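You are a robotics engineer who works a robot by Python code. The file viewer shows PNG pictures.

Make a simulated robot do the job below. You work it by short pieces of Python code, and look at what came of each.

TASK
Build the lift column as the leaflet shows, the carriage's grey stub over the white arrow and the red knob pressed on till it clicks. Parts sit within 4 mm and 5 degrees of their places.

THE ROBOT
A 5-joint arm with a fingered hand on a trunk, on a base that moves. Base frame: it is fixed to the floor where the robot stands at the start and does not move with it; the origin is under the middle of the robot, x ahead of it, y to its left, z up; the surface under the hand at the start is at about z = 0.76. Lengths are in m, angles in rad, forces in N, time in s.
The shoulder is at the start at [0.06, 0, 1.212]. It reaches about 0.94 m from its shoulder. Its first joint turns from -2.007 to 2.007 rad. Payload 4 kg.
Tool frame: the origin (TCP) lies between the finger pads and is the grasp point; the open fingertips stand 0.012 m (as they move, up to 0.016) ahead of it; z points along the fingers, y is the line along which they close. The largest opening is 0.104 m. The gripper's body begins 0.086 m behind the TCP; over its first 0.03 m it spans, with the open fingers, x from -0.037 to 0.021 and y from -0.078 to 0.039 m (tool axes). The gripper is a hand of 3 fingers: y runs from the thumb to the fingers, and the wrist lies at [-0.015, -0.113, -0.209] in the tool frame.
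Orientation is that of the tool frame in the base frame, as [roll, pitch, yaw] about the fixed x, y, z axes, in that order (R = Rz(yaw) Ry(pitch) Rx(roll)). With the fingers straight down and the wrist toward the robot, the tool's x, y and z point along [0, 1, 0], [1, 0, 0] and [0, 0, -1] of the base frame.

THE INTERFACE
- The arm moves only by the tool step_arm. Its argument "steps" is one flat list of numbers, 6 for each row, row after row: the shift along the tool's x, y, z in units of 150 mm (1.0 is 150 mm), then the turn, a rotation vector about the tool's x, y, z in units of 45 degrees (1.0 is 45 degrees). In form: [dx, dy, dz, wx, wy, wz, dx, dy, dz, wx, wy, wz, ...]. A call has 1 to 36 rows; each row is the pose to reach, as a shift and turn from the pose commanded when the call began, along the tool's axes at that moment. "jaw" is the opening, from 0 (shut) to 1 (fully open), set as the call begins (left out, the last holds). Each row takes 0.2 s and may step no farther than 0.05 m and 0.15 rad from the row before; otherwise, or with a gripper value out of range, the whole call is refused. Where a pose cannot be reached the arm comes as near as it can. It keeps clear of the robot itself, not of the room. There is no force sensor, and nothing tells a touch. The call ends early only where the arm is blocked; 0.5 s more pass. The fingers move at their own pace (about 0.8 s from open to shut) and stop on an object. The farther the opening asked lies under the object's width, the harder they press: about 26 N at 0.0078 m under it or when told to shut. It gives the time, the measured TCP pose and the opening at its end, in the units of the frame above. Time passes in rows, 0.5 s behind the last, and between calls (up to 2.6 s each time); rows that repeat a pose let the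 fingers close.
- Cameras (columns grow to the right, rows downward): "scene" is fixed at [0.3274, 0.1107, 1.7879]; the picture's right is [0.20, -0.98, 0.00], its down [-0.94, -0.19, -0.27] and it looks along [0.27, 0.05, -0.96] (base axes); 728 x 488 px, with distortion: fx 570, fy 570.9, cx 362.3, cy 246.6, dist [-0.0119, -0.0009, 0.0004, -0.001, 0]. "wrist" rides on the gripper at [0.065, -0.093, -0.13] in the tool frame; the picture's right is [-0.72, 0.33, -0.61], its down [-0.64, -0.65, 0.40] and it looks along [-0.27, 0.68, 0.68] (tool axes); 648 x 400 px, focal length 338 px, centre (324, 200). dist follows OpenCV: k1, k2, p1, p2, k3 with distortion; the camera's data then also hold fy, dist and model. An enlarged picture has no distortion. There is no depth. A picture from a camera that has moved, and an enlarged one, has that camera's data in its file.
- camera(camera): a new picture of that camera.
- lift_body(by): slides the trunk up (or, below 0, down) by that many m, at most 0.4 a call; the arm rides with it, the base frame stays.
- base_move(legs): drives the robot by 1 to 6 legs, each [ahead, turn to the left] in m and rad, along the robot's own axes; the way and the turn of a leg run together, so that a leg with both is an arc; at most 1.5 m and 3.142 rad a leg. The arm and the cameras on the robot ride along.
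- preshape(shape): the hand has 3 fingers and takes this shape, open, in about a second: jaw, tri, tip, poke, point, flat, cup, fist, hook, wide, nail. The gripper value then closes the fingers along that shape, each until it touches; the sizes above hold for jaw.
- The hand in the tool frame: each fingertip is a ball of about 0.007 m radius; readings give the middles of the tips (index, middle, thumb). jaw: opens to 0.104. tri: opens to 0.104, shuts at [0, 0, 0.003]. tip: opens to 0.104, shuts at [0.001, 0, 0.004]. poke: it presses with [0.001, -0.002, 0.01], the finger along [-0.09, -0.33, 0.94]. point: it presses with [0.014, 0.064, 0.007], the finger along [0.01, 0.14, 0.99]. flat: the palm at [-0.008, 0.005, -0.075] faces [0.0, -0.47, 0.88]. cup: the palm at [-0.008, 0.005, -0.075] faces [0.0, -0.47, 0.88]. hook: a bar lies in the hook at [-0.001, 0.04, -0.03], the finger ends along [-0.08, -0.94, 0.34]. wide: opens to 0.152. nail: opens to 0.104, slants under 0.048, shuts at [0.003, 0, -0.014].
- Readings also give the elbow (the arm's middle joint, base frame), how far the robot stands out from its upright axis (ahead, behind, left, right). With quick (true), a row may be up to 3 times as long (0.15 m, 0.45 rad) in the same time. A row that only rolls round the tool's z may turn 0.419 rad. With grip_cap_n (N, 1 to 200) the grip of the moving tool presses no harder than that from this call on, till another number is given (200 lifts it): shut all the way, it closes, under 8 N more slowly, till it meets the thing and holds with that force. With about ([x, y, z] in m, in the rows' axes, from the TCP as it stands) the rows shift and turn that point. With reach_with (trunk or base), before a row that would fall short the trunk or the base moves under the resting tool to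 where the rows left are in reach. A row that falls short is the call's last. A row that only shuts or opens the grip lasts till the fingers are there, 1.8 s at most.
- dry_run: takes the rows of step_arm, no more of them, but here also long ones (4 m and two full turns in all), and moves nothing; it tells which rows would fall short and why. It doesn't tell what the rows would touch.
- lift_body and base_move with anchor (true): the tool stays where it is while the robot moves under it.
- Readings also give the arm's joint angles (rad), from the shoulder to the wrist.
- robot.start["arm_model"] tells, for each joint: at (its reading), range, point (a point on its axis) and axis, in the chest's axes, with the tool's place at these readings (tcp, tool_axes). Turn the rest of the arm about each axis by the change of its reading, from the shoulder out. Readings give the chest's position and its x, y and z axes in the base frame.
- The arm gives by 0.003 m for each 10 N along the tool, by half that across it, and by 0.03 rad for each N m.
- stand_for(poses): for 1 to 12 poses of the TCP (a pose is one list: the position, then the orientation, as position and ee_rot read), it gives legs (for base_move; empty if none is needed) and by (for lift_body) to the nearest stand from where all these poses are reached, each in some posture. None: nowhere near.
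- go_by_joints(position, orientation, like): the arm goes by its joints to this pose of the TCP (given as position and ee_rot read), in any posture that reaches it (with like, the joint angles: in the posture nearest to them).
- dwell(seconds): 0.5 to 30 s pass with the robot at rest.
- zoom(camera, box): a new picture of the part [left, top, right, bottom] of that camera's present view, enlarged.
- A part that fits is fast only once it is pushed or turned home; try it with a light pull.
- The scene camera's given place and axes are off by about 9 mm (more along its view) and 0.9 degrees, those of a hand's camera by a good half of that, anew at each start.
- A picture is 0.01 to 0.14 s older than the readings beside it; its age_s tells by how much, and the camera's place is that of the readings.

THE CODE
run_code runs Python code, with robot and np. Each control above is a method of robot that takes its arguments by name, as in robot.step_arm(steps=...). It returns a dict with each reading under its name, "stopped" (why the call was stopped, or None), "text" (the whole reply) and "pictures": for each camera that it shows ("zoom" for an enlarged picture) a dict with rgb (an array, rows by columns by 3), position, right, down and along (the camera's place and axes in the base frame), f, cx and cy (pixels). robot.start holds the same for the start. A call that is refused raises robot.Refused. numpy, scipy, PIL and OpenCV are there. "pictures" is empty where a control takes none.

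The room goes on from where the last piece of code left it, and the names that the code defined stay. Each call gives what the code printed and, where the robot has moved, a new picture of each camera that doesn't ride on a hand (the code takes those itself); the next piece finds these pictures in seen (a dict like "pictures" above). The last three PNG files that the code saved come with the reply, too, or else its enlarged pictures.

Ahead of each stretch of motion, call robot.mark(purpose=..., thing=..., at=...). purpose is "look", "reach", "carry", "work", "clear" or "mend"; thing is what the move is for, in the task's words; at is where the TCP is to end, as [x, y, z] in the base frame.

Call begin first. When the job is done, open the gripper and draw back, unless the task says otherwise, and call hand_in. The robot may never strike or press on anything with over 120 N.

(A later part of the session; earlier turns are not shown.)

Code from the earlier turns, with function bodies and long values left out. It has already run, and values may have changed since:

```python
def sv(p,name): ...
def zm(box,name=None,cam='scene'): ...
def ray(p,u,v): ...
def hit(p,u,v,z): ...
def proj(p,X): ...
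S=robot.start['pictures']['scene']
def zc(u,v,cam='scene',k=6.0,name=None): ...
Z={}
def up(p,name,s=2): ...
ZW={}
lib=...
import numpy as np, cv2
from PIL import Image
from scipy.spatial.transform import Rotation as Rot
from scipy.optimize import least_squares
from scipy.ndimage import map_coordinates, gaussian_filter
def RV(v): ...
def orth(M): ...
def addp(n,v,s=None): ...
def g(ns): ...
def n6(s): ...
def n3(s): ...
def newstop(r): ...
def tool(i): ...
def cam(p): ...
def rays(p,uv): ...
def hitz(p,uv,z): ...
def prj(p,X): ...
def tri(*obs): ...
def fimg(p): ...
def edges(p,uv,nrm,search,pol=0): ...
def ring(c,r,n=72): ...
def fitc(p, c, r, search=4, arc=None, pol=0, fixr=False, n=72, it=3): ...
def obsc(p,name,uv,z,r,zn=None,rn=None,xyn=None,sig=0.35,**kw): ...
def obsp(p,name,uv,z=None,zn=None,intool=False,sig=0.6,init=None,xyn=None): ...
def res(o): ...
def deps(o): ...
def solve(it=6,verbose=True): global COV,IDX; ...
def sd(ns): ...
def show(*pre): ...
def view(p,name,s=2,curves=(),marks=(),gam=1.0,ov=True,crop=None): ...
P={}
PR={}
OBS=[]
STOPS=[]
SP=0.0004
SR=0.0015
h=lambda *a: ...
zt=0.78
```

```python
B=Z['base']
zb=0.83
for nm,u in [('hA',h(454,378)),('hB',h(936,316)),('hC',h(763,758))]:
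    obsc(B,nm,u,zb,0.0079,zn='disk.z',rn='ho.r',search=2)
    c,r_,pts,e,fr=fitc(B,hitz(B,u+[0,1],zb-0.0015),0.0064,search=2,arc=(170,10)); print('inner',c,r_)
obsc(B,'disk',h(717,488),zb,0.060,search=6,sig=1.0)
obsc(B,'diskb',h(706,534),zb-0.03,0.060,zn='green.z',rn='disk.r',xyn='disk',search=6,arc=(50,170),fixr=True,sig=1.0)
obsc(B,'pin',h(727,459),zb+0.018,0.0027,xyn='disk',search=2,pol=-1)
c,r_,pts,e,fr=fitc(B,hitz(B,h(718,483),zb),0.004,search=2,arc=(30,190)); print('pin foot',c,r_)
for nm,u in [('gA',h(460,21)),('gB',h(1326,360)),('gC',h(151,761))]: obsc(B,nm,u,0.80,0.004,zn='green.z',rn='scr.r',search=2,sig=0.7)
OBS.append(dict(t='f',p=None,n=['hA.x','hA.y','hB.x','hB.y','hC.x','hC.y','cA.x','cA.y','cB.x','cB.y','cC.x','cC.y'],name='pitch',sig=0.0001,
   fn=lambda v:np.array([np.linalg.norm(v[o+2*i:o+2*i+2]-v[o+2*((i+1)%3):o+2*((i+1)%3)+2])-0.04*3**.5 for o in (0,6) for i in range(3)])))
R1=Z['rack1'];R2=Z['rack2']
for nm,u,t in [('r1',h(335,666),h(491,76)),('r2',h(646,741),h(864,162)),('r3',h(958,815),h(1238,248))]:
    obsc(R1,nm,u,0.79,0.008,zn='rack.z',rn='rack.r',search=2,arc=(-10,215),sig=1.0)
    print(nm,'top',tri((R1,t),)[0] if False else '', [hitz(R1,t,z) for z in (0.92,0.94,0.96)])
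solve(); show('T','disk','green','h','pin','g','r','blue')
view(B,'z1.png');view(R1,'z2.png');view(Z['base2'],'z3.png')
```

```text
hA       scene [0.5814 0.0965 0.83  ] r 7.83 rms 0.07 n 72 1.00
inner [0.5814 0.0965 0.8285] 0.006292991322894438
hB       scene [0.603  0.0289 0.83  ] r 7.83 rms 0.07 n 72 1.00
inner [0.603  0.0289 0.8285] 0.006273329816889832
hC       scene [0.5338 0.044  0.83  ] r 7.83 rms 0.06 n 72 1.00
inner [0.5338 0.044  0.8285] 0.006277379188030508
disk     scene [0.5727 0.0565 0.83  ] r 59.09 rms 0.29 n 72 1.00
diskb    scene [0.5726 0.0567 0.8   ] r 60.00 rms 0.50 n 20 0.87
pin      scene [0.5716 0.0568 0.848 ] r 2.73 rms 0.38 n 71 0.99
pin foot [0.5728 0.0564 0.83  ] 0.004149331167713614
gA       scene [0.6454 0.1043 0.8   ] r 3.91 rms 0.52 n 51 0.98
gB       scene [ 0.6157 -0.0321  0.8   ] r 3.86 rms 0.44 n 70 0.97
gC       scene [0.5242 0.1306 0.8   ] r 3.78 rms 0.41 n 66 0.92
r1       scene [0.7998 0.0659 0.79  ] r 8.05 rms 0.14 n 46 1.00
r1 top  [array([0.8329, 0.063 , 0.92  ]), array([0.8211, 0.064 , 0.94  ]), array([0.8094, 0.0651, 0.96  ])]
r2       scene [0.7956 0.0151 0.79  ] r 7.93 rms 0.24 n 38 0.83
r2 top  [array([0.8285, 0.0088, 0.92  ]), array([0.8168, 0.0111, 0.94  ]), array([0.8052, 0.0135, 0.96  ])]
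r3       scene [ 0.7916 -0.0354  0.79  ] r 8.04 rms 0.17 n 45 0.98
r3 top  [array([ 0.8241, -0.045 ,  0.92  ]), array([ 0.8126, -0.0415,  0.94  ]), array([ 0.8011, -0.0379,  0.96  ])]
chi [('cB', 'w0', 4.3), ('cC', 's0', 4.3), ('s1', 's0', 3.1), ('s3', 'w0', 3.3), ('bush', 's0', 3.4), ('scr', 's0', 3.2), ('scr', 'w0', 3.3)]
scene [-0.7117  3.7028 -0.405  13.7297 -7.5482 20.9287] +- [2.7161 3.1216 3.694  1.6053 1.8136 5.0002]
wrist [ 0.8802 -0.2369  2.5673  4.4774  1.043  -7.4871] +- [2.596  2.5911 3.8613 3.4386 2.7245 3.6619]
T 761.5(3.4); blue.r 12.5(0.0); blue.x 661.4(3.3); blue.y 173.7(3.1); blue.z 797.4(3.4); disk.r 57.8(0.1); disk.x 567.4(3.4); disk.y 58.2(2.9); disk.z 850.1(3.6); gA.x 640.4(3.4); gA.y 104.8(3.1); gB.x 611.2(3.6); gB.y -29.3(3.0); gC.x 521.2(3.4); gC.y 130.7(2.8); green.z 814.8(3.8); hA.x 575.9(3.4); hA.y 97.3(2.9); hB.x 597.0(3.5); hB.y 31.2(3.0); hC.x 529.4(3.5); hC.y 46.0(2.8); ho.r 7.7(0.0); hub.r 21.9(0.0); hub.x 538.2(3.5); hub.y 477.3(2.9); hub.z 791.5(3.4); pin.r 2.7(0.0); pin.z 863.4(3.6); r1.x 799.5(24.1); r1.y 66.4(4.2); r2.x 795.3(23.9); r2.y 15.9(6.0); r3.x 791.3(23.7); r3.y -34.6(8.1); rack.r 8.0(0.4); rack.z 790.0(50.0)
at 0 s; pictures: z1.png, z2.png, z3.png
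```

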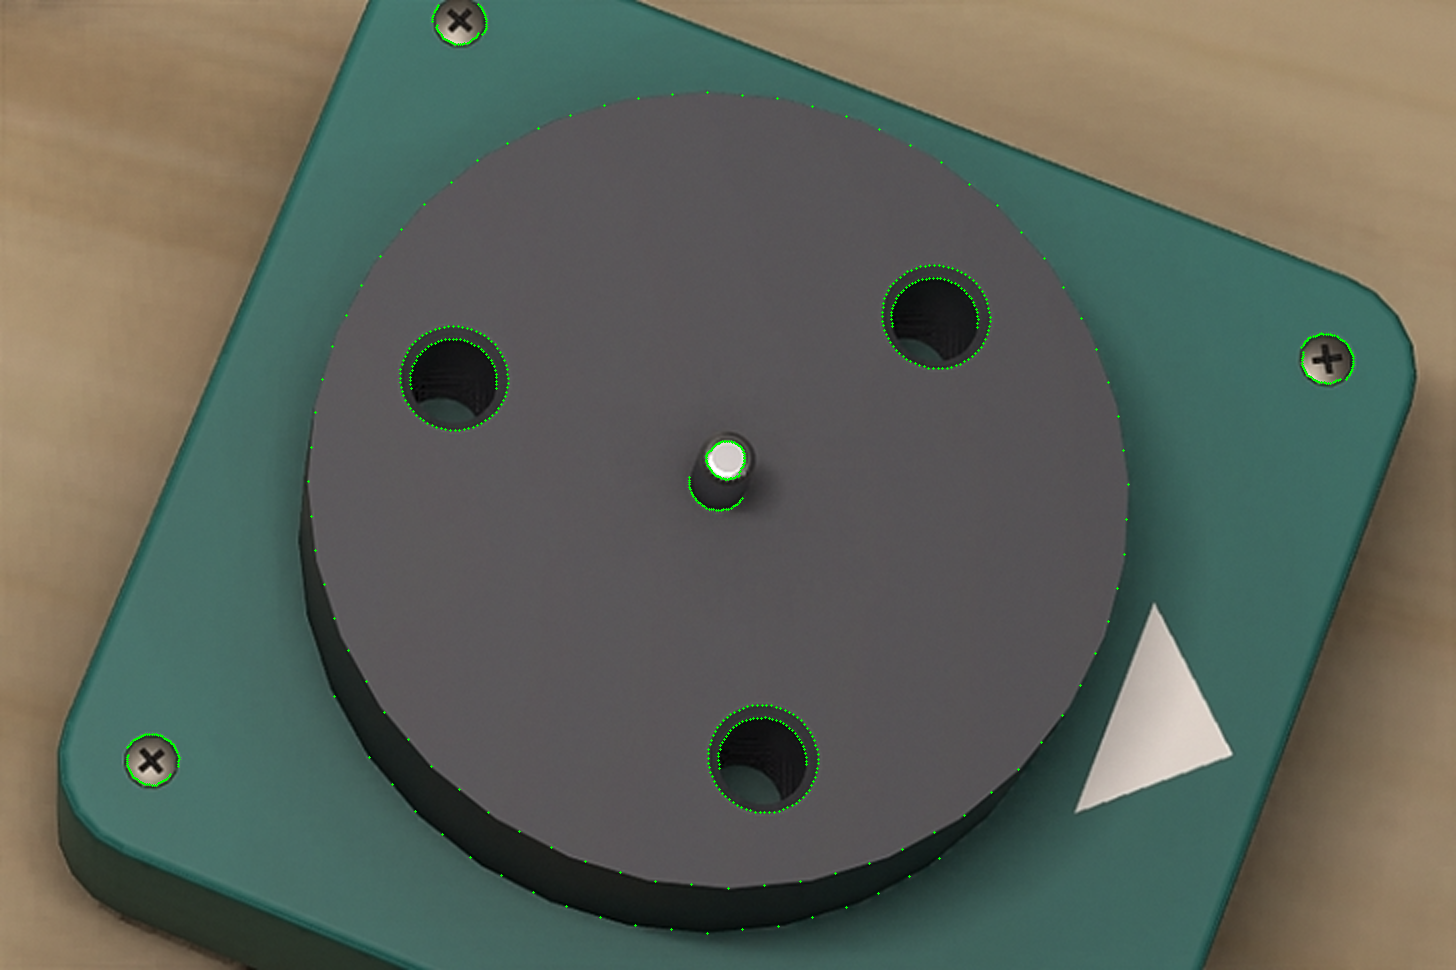

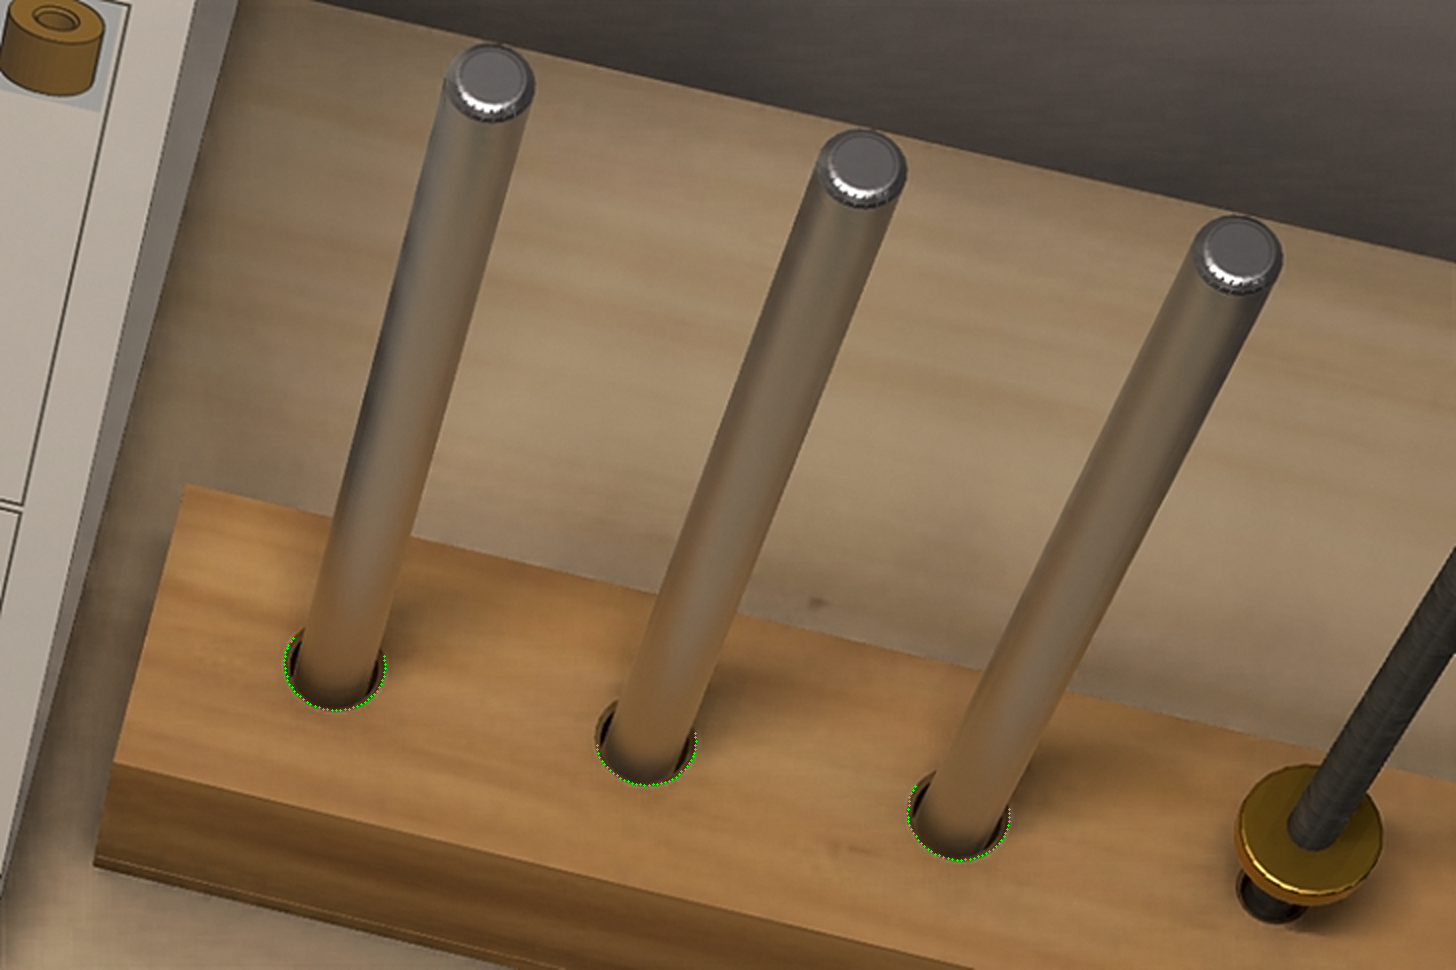

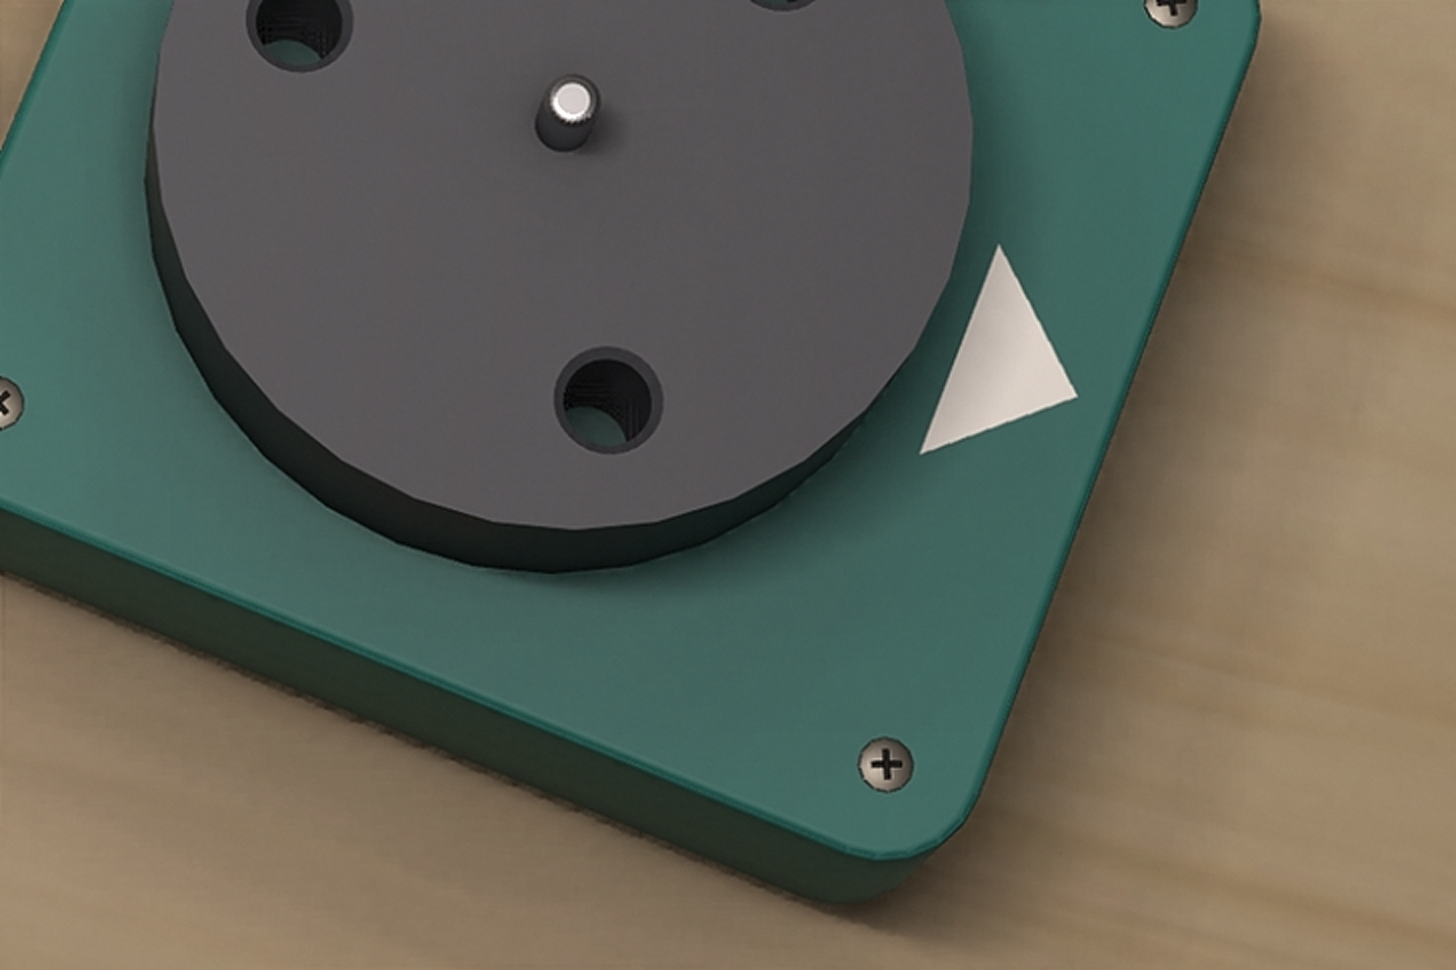

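```python
lib2=r'''
RT=np.array([0,0.6018,0.7986]); WT=np.array([-0.0151,-0.1135,-0.2092])
def Rz(a): return RV([0,0,a])
RD=np.array([[0,1,0],[1,0,0],[0,0,-1.]])
def feas(p,R0=RD,sh=None):
    # turn R0 about the vertical till the roll axis lies in the arm's plane
    sh=SH if sh is None else sh; R=R0.copy()
    for k in range(30):
        w=np.asarray(p)+R@WT; r=R@RT; a=np.arctan2(w[1]-sh[1],w[0]-sh[0])-np.arctan2(r[1],r[0]); a=(a+np.pi)%(2*np.pi)-np.pi
        R=Rz(0.75*a)@R
    return R
def rows_of(poses,c=None):
    p0,R0=CMD if c is None else c; out=[]
    for p,R in poses: out+=list(R0.T@(p-p0)/0.15)+list(Rot.from_matrix(R0.T@R).as_rotvec()/(np.pi/4))
    return [float(x) for x in out]
def curve(pts,rad=0.03):
    pts=[np.array(p,float) for p in pts]; out=[pts[0]]
    for i in range(1,len(pts)-1):
        a,b,c=pts[i-1:i+2]; rr=rad[i-1] if np.ndim(rad) else rad
        u=min(rr,np.linalg.norm(a-b)*(0.5 if i>1 else 0.9)); v=min(rr,np.linalg.norm(c-b)*(0.5 if i<len(pts)-2 else 0.9))
        A=b+(a-b)/np.linalg.norm(a-b)*u; C=b+(c-b)/np.linalg.norm(c-b)*v
        out+=[(1-t)**2*A+2*t*(1-t)*b+t*t*C for t in np.linspace(0,1,12)]
    out.append(pts[-1]); return np.array(out)
def plan(pts,R0=None,step=0.04,rad=0.03,n=None,Rs=None,ease=True):
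    C=curve([CMD[0]]+list(pts),rad); s=np.r_[0,np.cumsum(np.linalg.norm(np.diff(C,axis=0),axis=1))]; L=s[-1]
    R0=HOLD if R0 is None else R0
    Ra=feas(CMD[0],CMD[1]); Rb=feas(CMD[0],R0); dv=Rot.from_matrix(Ra.T@Rb).as_rotvec()
    if n is None: n=max(int(np.ceil(L/step))+(2 if ease and L>step else 0),int(np.ceil(np.linalg.norm(dv)/0.09)),1)
    w=np.ones(n)
    if ease and n>=4: w[0]=0.4;w[-1]=0.3;w[1]=0.8;w[-2]=0.65
    u=np.cumsum(w)/w.sum(); out=[]
    for t in u:
        p=np.array([np.interp(t*L,s,C[:,k]) for k in range(3)]); out.append((p,feas(p,Ra@RV(dv*min(1,t*TURNBY)))))
    return out
TURNBY=1.0
def run(poses,quiet=False,**kw):
    global CMD,LAST,ST
    r=robot.step_arm(steps=rows_of(poses),**kw); CMD=(poses[-1][0].copy(),poses[-1][1].copy()); LAST=r; ST=newstop(r); STOPS[ST]['cmd']=CMD
    s=STOPS[ST]
    if not quiet or r['stopped']:
        print('st',ST,'t',r['clock'],'pos',s['p'],'err mm',(s['p']-CMD[0])*1e3,'rot mrad',Rot.from_matrix(s['R']@CMD[1].T).as_rotvec()*1e3,'w',r['width'],'stopped',r['stopped'])
        if r['stopped']: print(r['text'])
    return r
def hold(n=1): return [(CMD[0].copy(),CMD[1].copy())]*n
def pic(cam='wrist'):
    p=robot.camera(camera=cam)['pictures'][cam]; p['cam']=cam;p['stop']=ST; return p
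def look(X,cam='wrist',k=6.0,base=None):
    if cam=='wrist':
        if WP.get('stop')!=ST: WP.clear(); WP.update(pic())
        uv=prj(WP,np.asarray(X,float))
    else: uv=prj(S,np.asarray(X,float))
    p=zc(uv[0],uv[1],cam,k); p['cam']=cam;p['stop']=ST; return p
def xyz(n,z): return np.array([P[n+'.x'],P[n+'.y'],P[z] if isinstance(z,str) else z])
'''
open('lib2.py','w').write(lib2); exec(lib2)
S['cam']='scene';S['stop']=0; WP={}; ST=0
SH=np.array([0.06,0,1.212]); HOLD=RD.copy()
CMD=(STOPS[0]['p'].copy(),STOPS[0]['R'].copy())
print(Rot.from_matrix(feas(CMD[0])@CMD[1].T).as_rotvec())
# rack front corner (vertical edge), rods
obsp(R1,'rkc',h(115,762),0.80,zn='rack.z',sig=1.5); obsp(R1,'rkc',h(94,866),0.76,zn='T',sig=1.5)
for nm,t in [('r1',h(491,76)),('r2',h(864,162)),('r3',h(1238,248))]: obsp(R1,nm,t,0.97,zn='rod.z',sig=3)
obsc(R2,'r4',h(856,770),0.80,0.0058,zn='rack.z',rn='r4.r',search=2,arc=(20,200),sig=1.0)
obsp(R2,'r4',h(1181,253),0.97,zn='screw.z',sig=4)
obsc(R2,'nut',h(893,711),0.82,0.0115,xyn='r4',search=3,arc=[(330,30),(190,270)],sig=2)
for i,u in enumerate([h(312,429),h(79,531),h(370,604),h(131,714)]): obsp(Z['sleeve'],'hs%d'%i,u,1.125,intool=True,sig=0.7)
solve(); show('T','r','screw','nut','hs')
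for q in [(222,362),(200,420),(170,487)]: print('left wall',hitz(S,np.array(q,float),0.0),hitz(S,np.array(q,float),0.08))
for q in [(530,255),(720,303)]: print('back wall',hitz(S,np.array(q,float),0.0))
print('base rim',[hitz(S,np.array(q,float),0.3) for q in [(383,440),(437,448),(478,486),(345,452)]])
pp=plan([xyz('blue',0.87)]); print(len(pp)); d=robot.dry_run(steps=rows_of(pp)); print(d['text'])
for a_ in (0.01,0.03,0.06):
    d=robot.dry_run(steps=rows_of([(pp[-1][0],Rz(a_)@pp[-1][1])])); print(a_,d['text'])
```

```text
[-0.0054 -0.0045  0.0113]
r4       scene [ 0.7826 -0.0834  0.8   ] r 5.99 rms 0.15 n 35 0.97
nut      scene [ 0.7837 -0.0838  0.82  ] r 11.12 rms 0.17 n 29 1.00
chi [('cB', 'w0', 4.3), ('cC', 's0', 4.3), ('s1', 's0', 3.1), ('s3', 'w0', 3.3), ('bush', 's0', 3.4), ('scr', 's0', 3.2), ('scr', 'w0', 3.3)]
scene [-0.6354  3.7848 -0.1356 13.8922 -7.6868 20.9618] +- [2.6897 3.0846 3.6511 1.5327 1.7536 4.9923]
wrist [ 0.8282 -0.2326  2.7702  4.561   1.0926 -7.4516] +- [2.5793 2.5696 3.8198 3.4239 2.7182 3.6559]
T 761.4(3.3); hs0.x -19.9(4.8); hs0.y 3.0(16.4); hs0.z -105.4(47.2); hs1.x 5.3(6.4); hs1.y 2.9(16.3); hs1.z -105.3(47.0); hs2.x -18.7(4.9); hs2.y -16.4(15.1); hs2.z -105.4(47.6); hs3.x 7.2(6.5); hs3.y -17.0(15.0); hs3.z -105.2(47.4); nut.r 11.1(0.4); nut.z 825.0(4.0); r1.x 793.4(3.5); r1.y 67.1(3.5); r2.x 789.3(3.6); r2.y 17.2(3.5); r3.x 785.3(3.7); r3.y -32.6(3.5); r4.r 6.0(0.3); r4.x 781.3(3.8); r4.y -82.7(3.5); rack.r 7.9(0.1); rack.z 802.8(3.7); rkc.x 770.8(3.4); rkc.y 98.8(3.5); rod.z 986.3(3.6); screw.z 976.2(4.1)
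left wall [0.4018 0.5908 0.    ] [0.3983 0.5693 0.08  ]
left wall [0.223 0.613 0.   ] [0.2275 0.5906 0.08  ]
left wall [0.0259 0.6505 0.    ] [0.0392 0.6264 0.08  ]
back wall [ 0.9139 -0.3101  0.    ]
back wall [ 0.8627 -0.9126  0.    ]
base rim [array([0.2763, 0.0699, 0.3   ]), array([ 0.282 , -0.0638,  0.3   ]), array([ 0.2142, -0.1734,  0.3   ]), array([0.2318, 0.157 , 0.3   ])]
10
every row is in reach
fingertips at the last pose, as now bent (base frame): [[0.717, 0.194, 0.866], [0.722, 0.178, 0.865], [0.605, 0.159, 0.867]]
0.01 every row is in reach
fingertips at the last pose, as now bent (base frame): [[0.717, 0.195, 0.866], [0.722, 0.179, 0.865], [0.605, 0.158, 0.867]]
0.03 every row is in reach
fingertips at the last pose, as now bent (base frame): [[0.716, 0.196, 0.867], [0.722, 0.18, 0.865], [0.606, 0.157, 0.867]]
0.06 would fall short: row 1 (row 1: the arm can't take that pose from this posture; short by 0.061 m and 0.087 rad; no clear posture reaches the last pose from here; it does with the base 0.1 m ahead and 0.0 to the left; it does with the tool turned by [-0.157, 0.506, 0.0] rad about the base axes; with reach_with the robot looks for a place from which the rows are in reach)
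fingertips at the last pose, as now bent (base frame): [[0.716, 0.198, 0.867], [0.722, 0.182, 0.865], [0.606, 0.156, 0.867]]
at 0 s; pictures: scene
```

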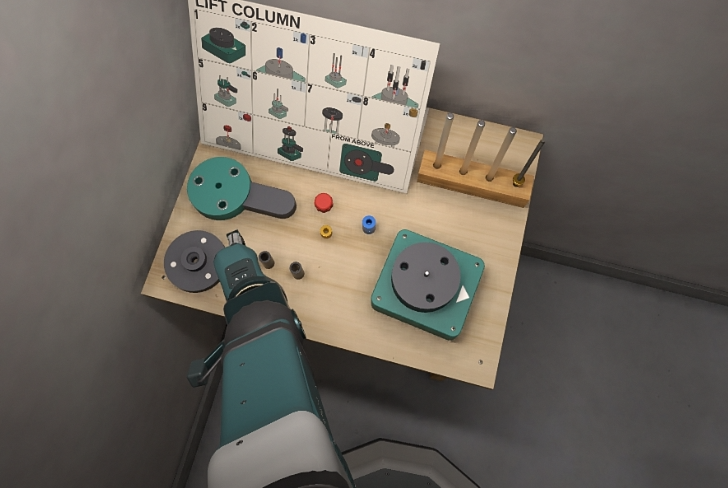

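```python
import re,ast
def drytips(row):
    d=robot.dry_run(steps=[float(x) for x in row]); 
    return np.array(ast.literal_eval(re.search(r'base frame\): (\[\[.*\]\])',d['text']).group(1))).mean(0)
def cmdpose(tips):
    t0=drytips([0]*6); cols=[]
    for k in range(3):
        e=np.zeros(6);e[k]=3/0.15; cols.append((drytips(e)-drytips(-e))/6)
    R=orth(np.array(cols).T); return t0-R@np.mean(tips,0),R
pc,Rc=cmdpose(robot.start['fingertips']); print(pc,pc-CMD[0],Rot.from_matrix(Rc@CMD[1].T).as_rotvec(),Rot.from_matrix(Rc@feas(pc).T).as_rotvec())
print('leaflet foot',hitz(S,np.array([408,192.]),0.761),hitz(S,np.array([200,143.]),0.761))
print([hitz(S,np.array([439,43.]),z) for z in (1.0,1.05,1.1,1.15)])
print([hitz(S,np.array([187,0.]),z) for z in (1.0,1.05,1.1,1.15)])
```

```text
Traceback (most recent call last):
  File "code15", line 11, in <module>
    pc,Rc=cmdpose(robot.start['fingertips']); print(pc,pc-CMD[0],Rot.from_matrix(Rc@CMD[1].T).as_rotvec(),Rot.from_matrix(Rc@feas(pc).T).as_rotvec())
          ~~~~~~~^^^^^^^^^^^^^^^^^^^^^^^^^^^
  File "code15", line 9, in cmdpose
    e=np.zeros(6);e[k]=3/0.15; cols.append((drytips(e)-drytips(-e))/6)
                                            ~~~~~~~^^^
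  File "code15", line 4, in drytips
    d=robot.dry_run(steps=[float(x) for x in row]);
Refused: 20.0 is not a number from -10 to 10
at 0 s; pictures: scene
```

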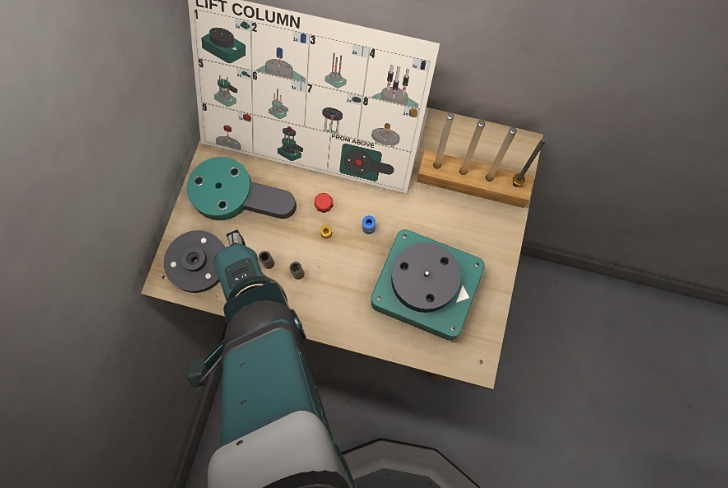

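```python
def cmdpose(tips):
    cols=[];m=[]
    for k in range(3):
        e=np.zeros(6);e[k]=9.5; a_,b_=drytips(e),drytips(-e); cols.append((a_-b_)/2.85); m.append((a_+b_)/2)
    R=orth(np.array(cols).T); return np.mean(m,0)-R@np.mean(tips,0),R
pc,Rc=cmdpose(robot.start['fingertips']); print(pc,pc-CMD[0],Rot.from_matrix(Rc@CMD[1].T).as_rotvec(),Rot.from_matrix(Rc@feas(pc).T).as_rotvec())
print('leaflet foot',hitz(S,np.array([408,192.]),0.761),hitz(S,np.array([200,143.]),0.761))
print([hitz(S,np.array([439,43.]),z) for z in (1.0,1.05,1.1,1.15)])
print([hitz(S,np.array([187,0.]),z) for z in (1.0,1.05,1.1,1.15)])
```

```text
[0.4621 0.3043 1.0193] [ 0.001   0.0003 -0.0004] [ 0.0011  0.0004 -0.0014] [ 0.0065  0.0049 -0.012 ]
leaflet foot [0.7472 0.1126 0.761 ] [0.7781 0.5374 0.761 ]
[array([0.912 , 0.1039, 1.    ]), array([0.8746, 0.1043, 1.05  ]), array([0.8372, 0.1048, 1.1   ]), array([0.7998, 0.1052, 1.15  ])]
[array([0.923 , 0.5282, 1.    ]), array([0.8849, 0.5016, 1.05  ]), array([0.8469, 0.4751, 1.1   ]), array([0.8088, 0.4486, 1.15  ])]
at 0 s; pictures: scene
```

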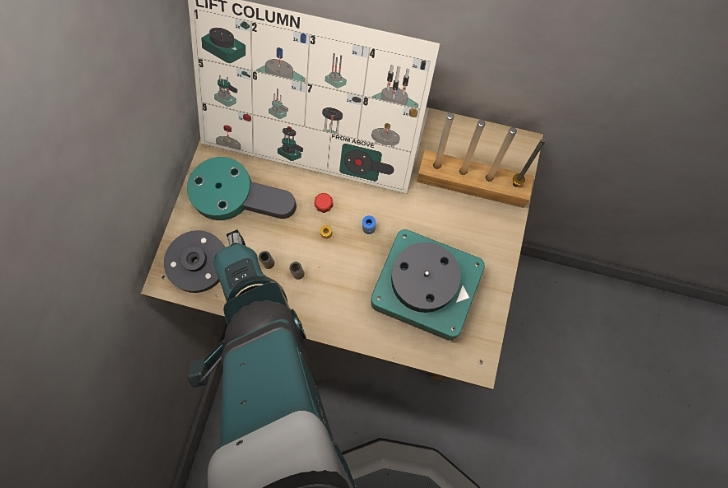

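```python
CMD=(pc,Rc)
tg=xyz('blue',0.845)
robot.mark(purpose='reach',thing='blue coupler',at=[float(x) for x in xyz('blue',0.78)])
r=run(plan([tg+[0,0,0.06],tg],rad=0.05),jaw=0.45); print(r['text'])
w=pic(); up(w,'w.png')
sh_=look(tg+[0,0,0.07],'scene'); up(sh_,'z1.png')
```

```text
st 1 t 2.5 pos [0.6621 0.1737 0.8453] err mm [ 0.5918 -0.1044  0.3   ] rot mrad [ 0.1507 -0.5732  0.0365] w 0.0473 stopped None
clock: 2.5
position: [0.6621, 0.1737, 0.8453]
ee_rot: [3.141, 0.0, 1.828]
width: 0.0473
shape: jaw
fingertips: [[0.0057, 0.0305, 0.0034], [-0.011, 0.0303, 0.0024], [-0.0007, -0.0313, 0.003]]
joint angles: [-0.257, 1.047, 0.0, 1.604, 0.0, -0.157, 0.002]
elbow: [0.3628, 0.0805, 1.3493]
joints allow a turn about the tool's z of: [0.0, 0.0]
trunk travel left (down, up): [-0.725, 0.265]
robot x, y, heading: [-0.0014, -0.0007, -0.001]
stands out: [0.73, 0.286, 0.326, 0.326]
chest position: [0.0, 0.0007, 1.2121]
chest axes: [[1.0, 0.0, 0.0], [0.0, 1.0, -0.0001], [0.0, 0.0001, 1.0]]
at 3 s; pictures: scene, w.png, z1.png
```

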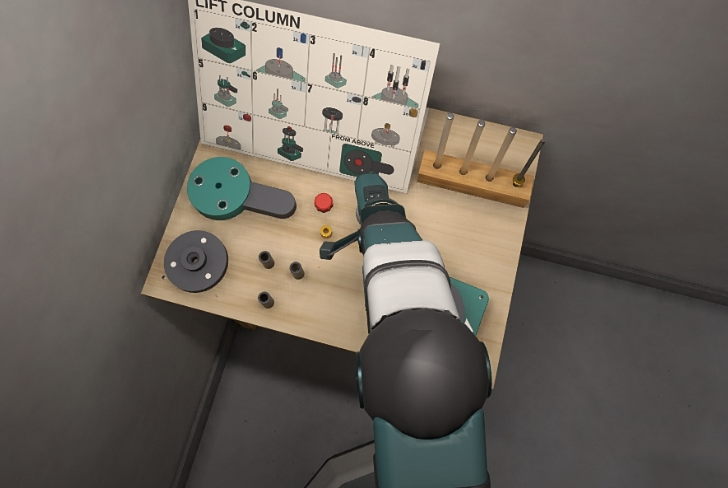

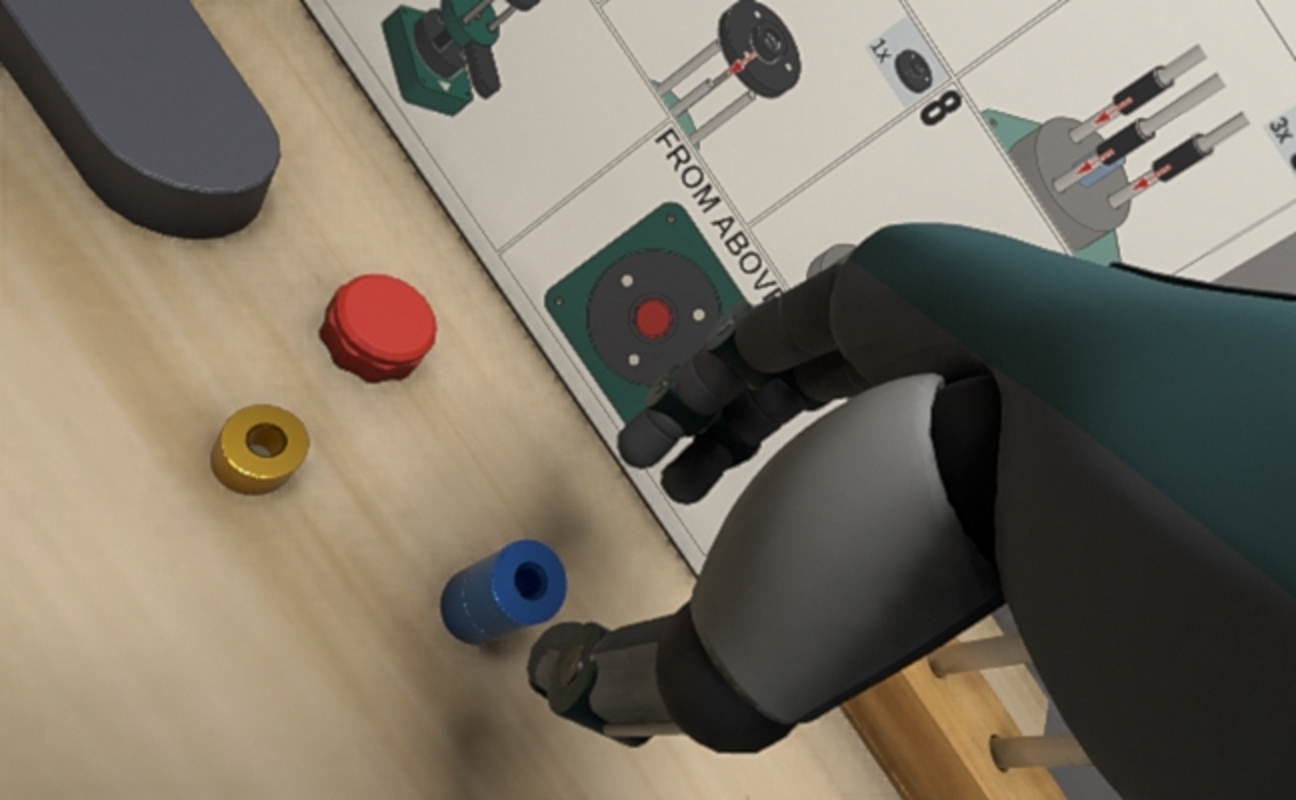

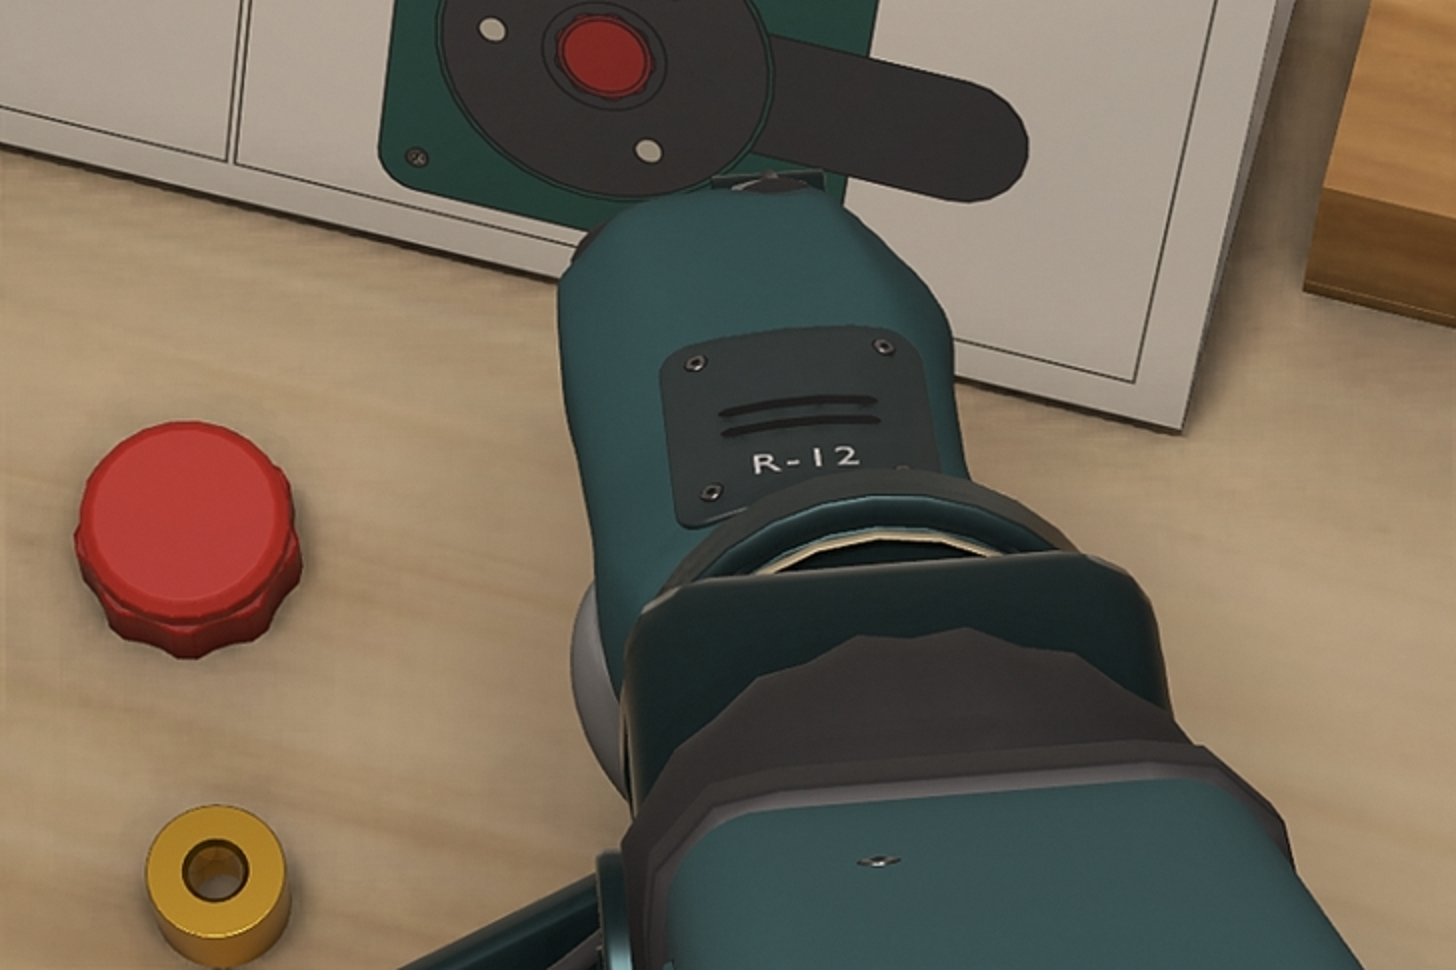

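```python
for i,u in [(0,h(883,346)),(1,h(695,363)),(3,h(712,492))]: obsp(sh_,'hs%d'%i,u,intool=True,sig=0.7)
w1=look(xyz('blue',0.78),k=5); w2=look(xyz('bush',0.77),k=5); w3=look(xyz('r2',0.80),k=4); w4=look([0.69,0.267,0.78],k=5)
s3=look(xyz('s3',0.79),'scene'); s4=look(xyz('hub',0.78),'scene')
for p,nm,zs in [(w1,'blue',['blue.z','T']),(w2,'bush',['bush.z','T'])]:
    view(p,'z%d.png'%(1 if nm=='blue' else 2),curves=[ring(xyz(nm,z),P[nm+'.r']) for z in zs])
view(w3,'z3.png',curves=[ring(xyz(nm,'rack.z'),P['rack.r']) for nm in ('r1','r2','r3')])
```

```text
at 3 s; pictures: z1.png, z2.png, z3.png
```

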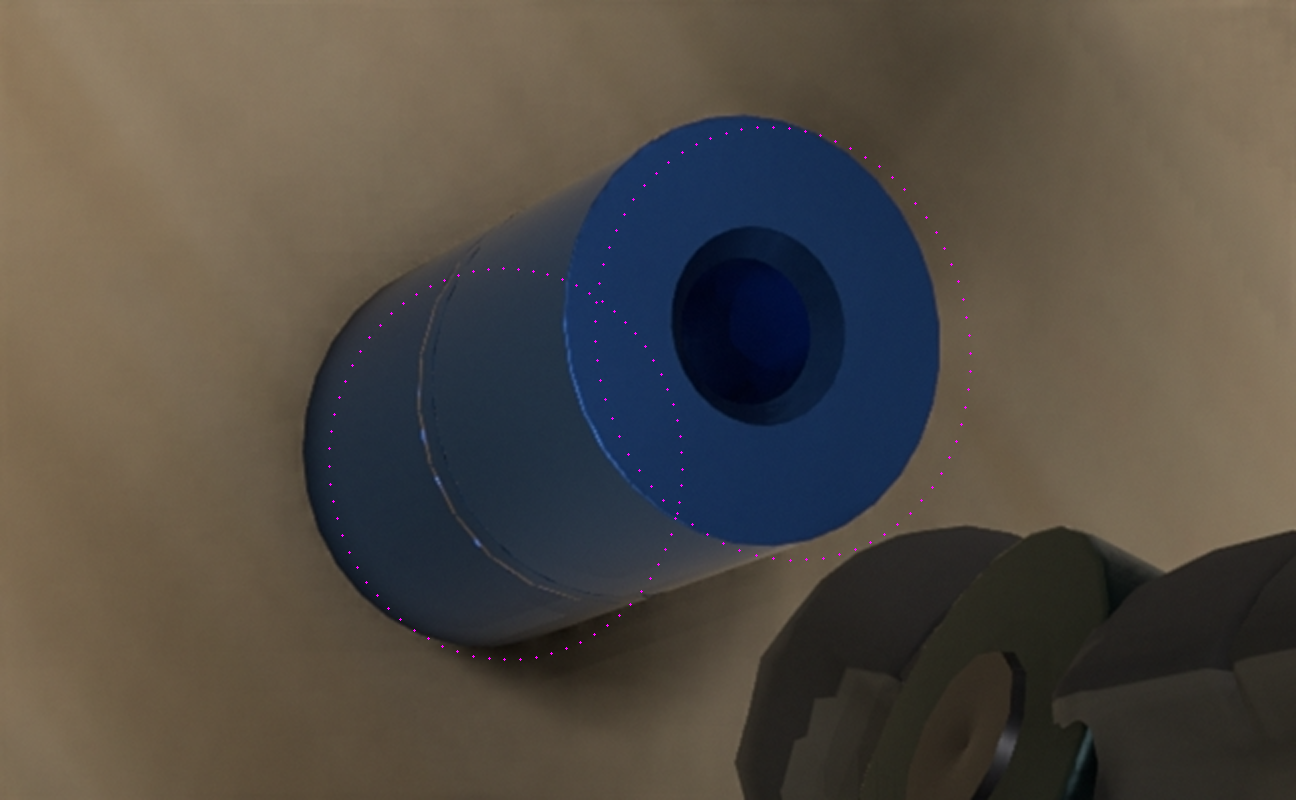

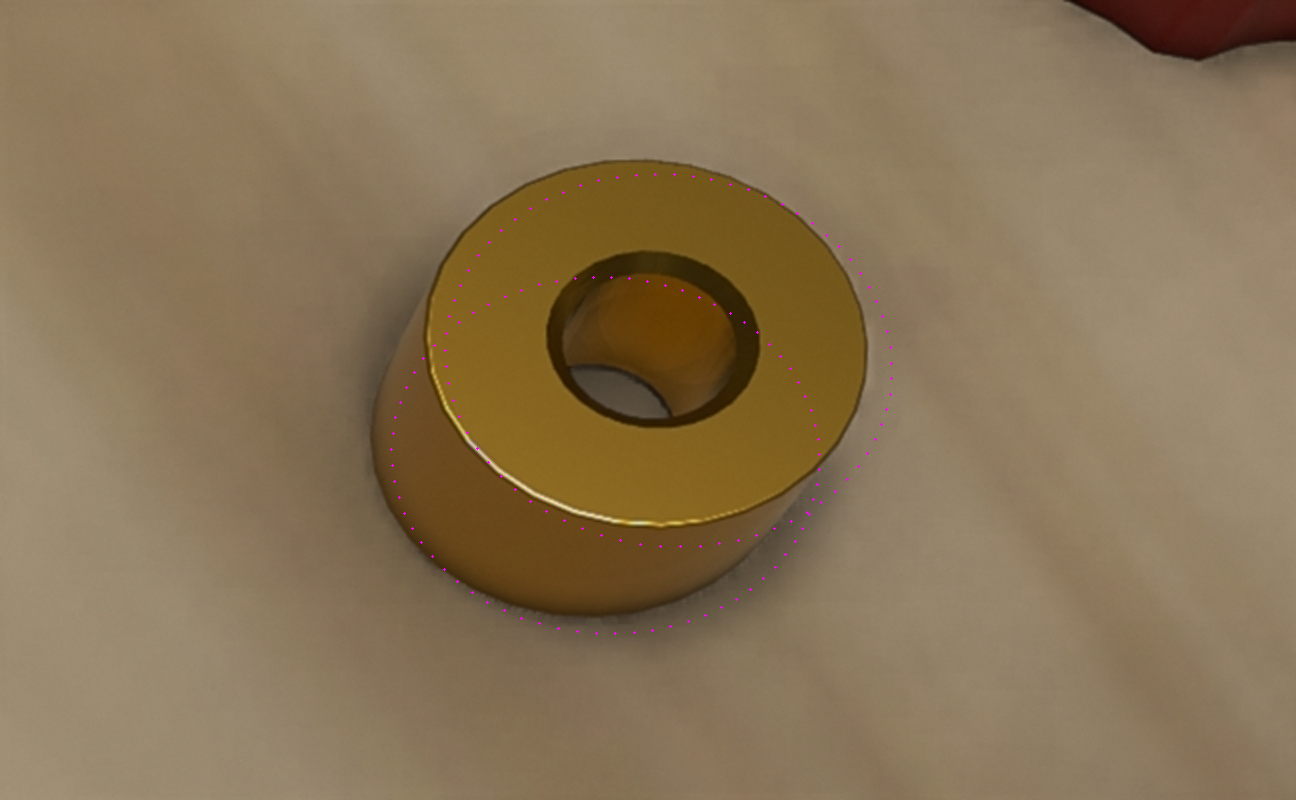

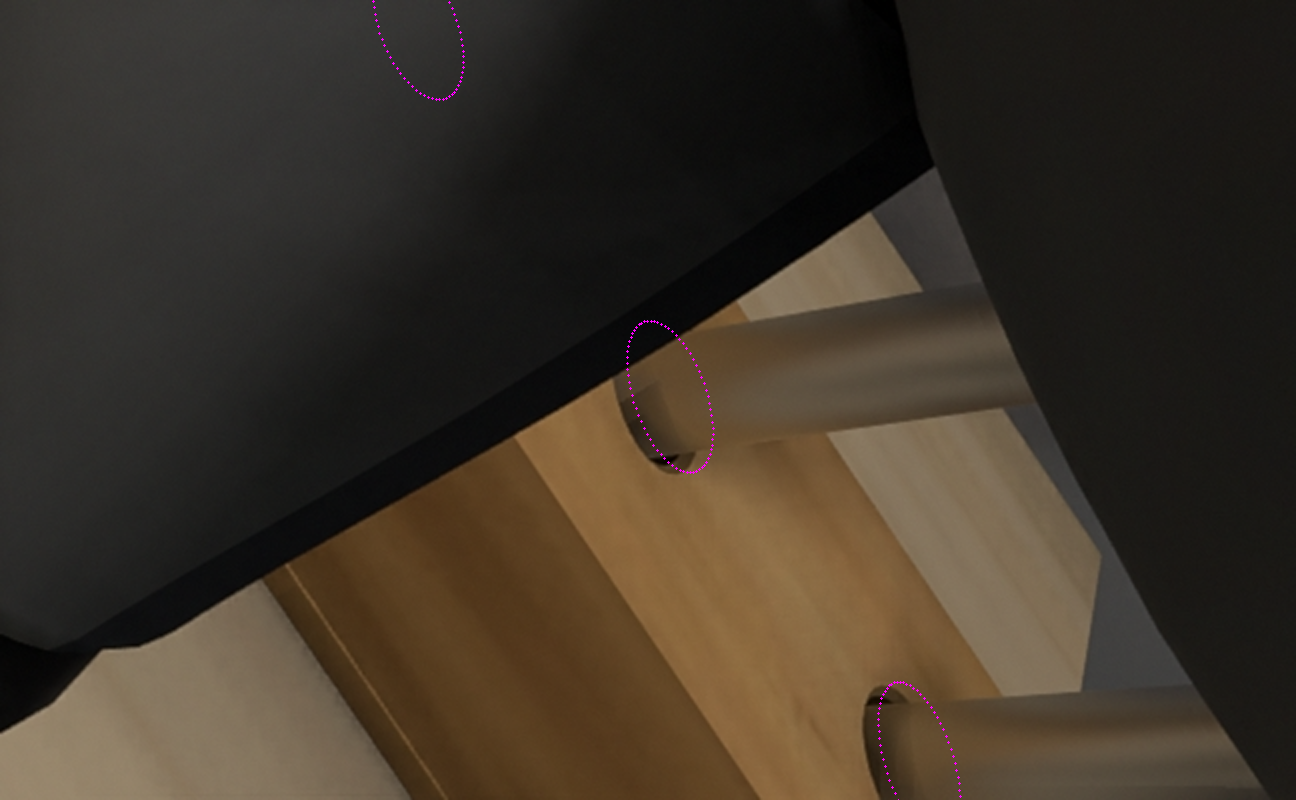

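```python
obsc(w1,'blue',h(753,329),P['blue.z'],0.0125,search=5,arc=[(260,40),(130,220)]); obsc(w1,'blueb',h(480,451),P['T'],0.0125,zn='T',rn='blue.r',xyn='blue',search=5,arc=(100,235),fixr=True)
obsc(w2,'bush',h(647,341),P['bush.z'],0.011,search=5,arc=(215,20)); obsc(w2,'bushb',h(583,437),P['T'],0.011,zn='T',rn='bush.r',xyn='bush',search=5,arc=(50,195),fixr=True)
obsc(w3,'r2',h(659,398),P['rack.z'],0.0079,zn='rack.z',rn='rack.r',search=3,arc=(80,200),fixr=True,sig=1.5)
obsp(w3,'tc',h(1101,554),0.76,zn='T',sig=1.0); obsp(R2,'tc',h(1184,179),0.76,zn='T',sig=1.0)
obsc(s3,'s3',None,P['sl.z'],0.011,zn='sl.z',rn='sl.r',search=4,arc=(120,359)); obsc(s3,'s3b',None,P['T'],0.011,zn='T',rn='sl.r',xyn='s3',search=4,arc=(-35,130),fixr=True)
solve(); show('T','blue','bush','disk','hs','st')
o,R=tool(ST); tips=np.array(LAST['fingertips'])@R.T+o
wf=look(tips[:2].mean(0),k=6); wt=look(tips[2],k=6); wl=look([0.775,0.215,0.82],k=4)
def sphring(p,c,r):
    d=c-cam(p)[0]; d/=np.linalg.norm(d); a=np.cross(d,[0,0,1.]);a/=np.linalg.norm(a);b=np.cross(d,a); t=np.linspace(0,2*np.pi,60)[:,None]
    return c+r*(np.cos(t)*a+np.sin(t)*b)
view(wf,'z1.png',curves=[sphring(wf,t,0.007) for t in tips],gam=0.6);view(wt,'z2.png',curves=[sphring(wf,t,0.007) for t in tips],gam=0.6); view(wl,'z3.png')
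```

```text
blue     wrist [0.6604 0.1757 0.7972] r 12.35 rms 0.21 n 43 1.00
blueb    wrist [0.6608 0.1755 0.7614] r 12.50 rms 0.23 n 26 1.00
bush     wrist [0.6369 0.2524 0.7768] r 10.88 rms 0.16 n 33 1.00
bushb    wrist [0.637  0.2524 0.7614] r 11.00 rms 0.19 n 28 1.00
r2       wrist [0.787  0.0194 0.8028] r 7.90 rms 0.25 n 17 0.89
s3       scene [0.4878 0.3293 0.806 ] r 11.09 rms 0.14 n 48 1.00
s3b      scene [0.4879 0.3295 0.7614] r 11.00 rms 0.26 n 32 0.97
chi [('cB', 'w0', 4.3), ('cC', 's0', 4.3), ('s3', 'w0', 3.7), ('bush', 's0', 3.8), ('scr', 's0', 3.2), ('scr', 'w0', 3.4), ('s3', 's1', 3.0)]
scene [-1.3396  1.5481  2.0889 14.1146 -8.2409 19.7803] +- [1.7159 2.1263 3.1838 1.1604 1.3645 3.7381]
wrist [ 1.4306 -1.4988  5.5006  5.7328 -0.0296 -9.8967] +- [2.3403 1.8399 3.0537 2.5861 2.0806 2.8046]
T 759.6(3.2); blue.r 12.5(0.0); blue.x 664.3(2.2); blue.y 175.8(2.1); blue.z 795.3(3.1); bush.r 11.0(0.0); bush.x 639.9(2.4); bush.y 252.9(2.1); bush.z 775.1(3.2); disk.r 57.8(0.1); disk.x 570.4(1.9); disk.y 60.1(1.9); disk.z 848.3(3.3); hs0.x -19.8(2.3); hs0.y 7.2(2.3); hs0.z -101.1(4.0); hs1.x 5.3(2.3); hs1.y 6.4(2.3); hs1.z -102.4(3.9); hs2.x -19.1(4.7); hs2.y -13.9(15.0); hs2.z -106.2(47.6); hs3.x 5.0(2.3); hs3.y -19.0(2.2); hs3.z -120.3(3.9); st0.rx 0.5(1.1); st0.ry -0.2(1.2); st0.rz -0.9(1.1); st0.tx -0.1(0.4); st0.ty 0.1(0.4); st0.tz -0.5(0.3); st1.rx -0.7(1.1); st1.ry 0.3(1.2); st1.rz 1.6(1.1); st1.tx 0.1(0.4); st1.ty -0.1(0.4); st1.tz 0.5(0.3)
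at 3 s; pictures: z1.png, z2.png, z3.png
```

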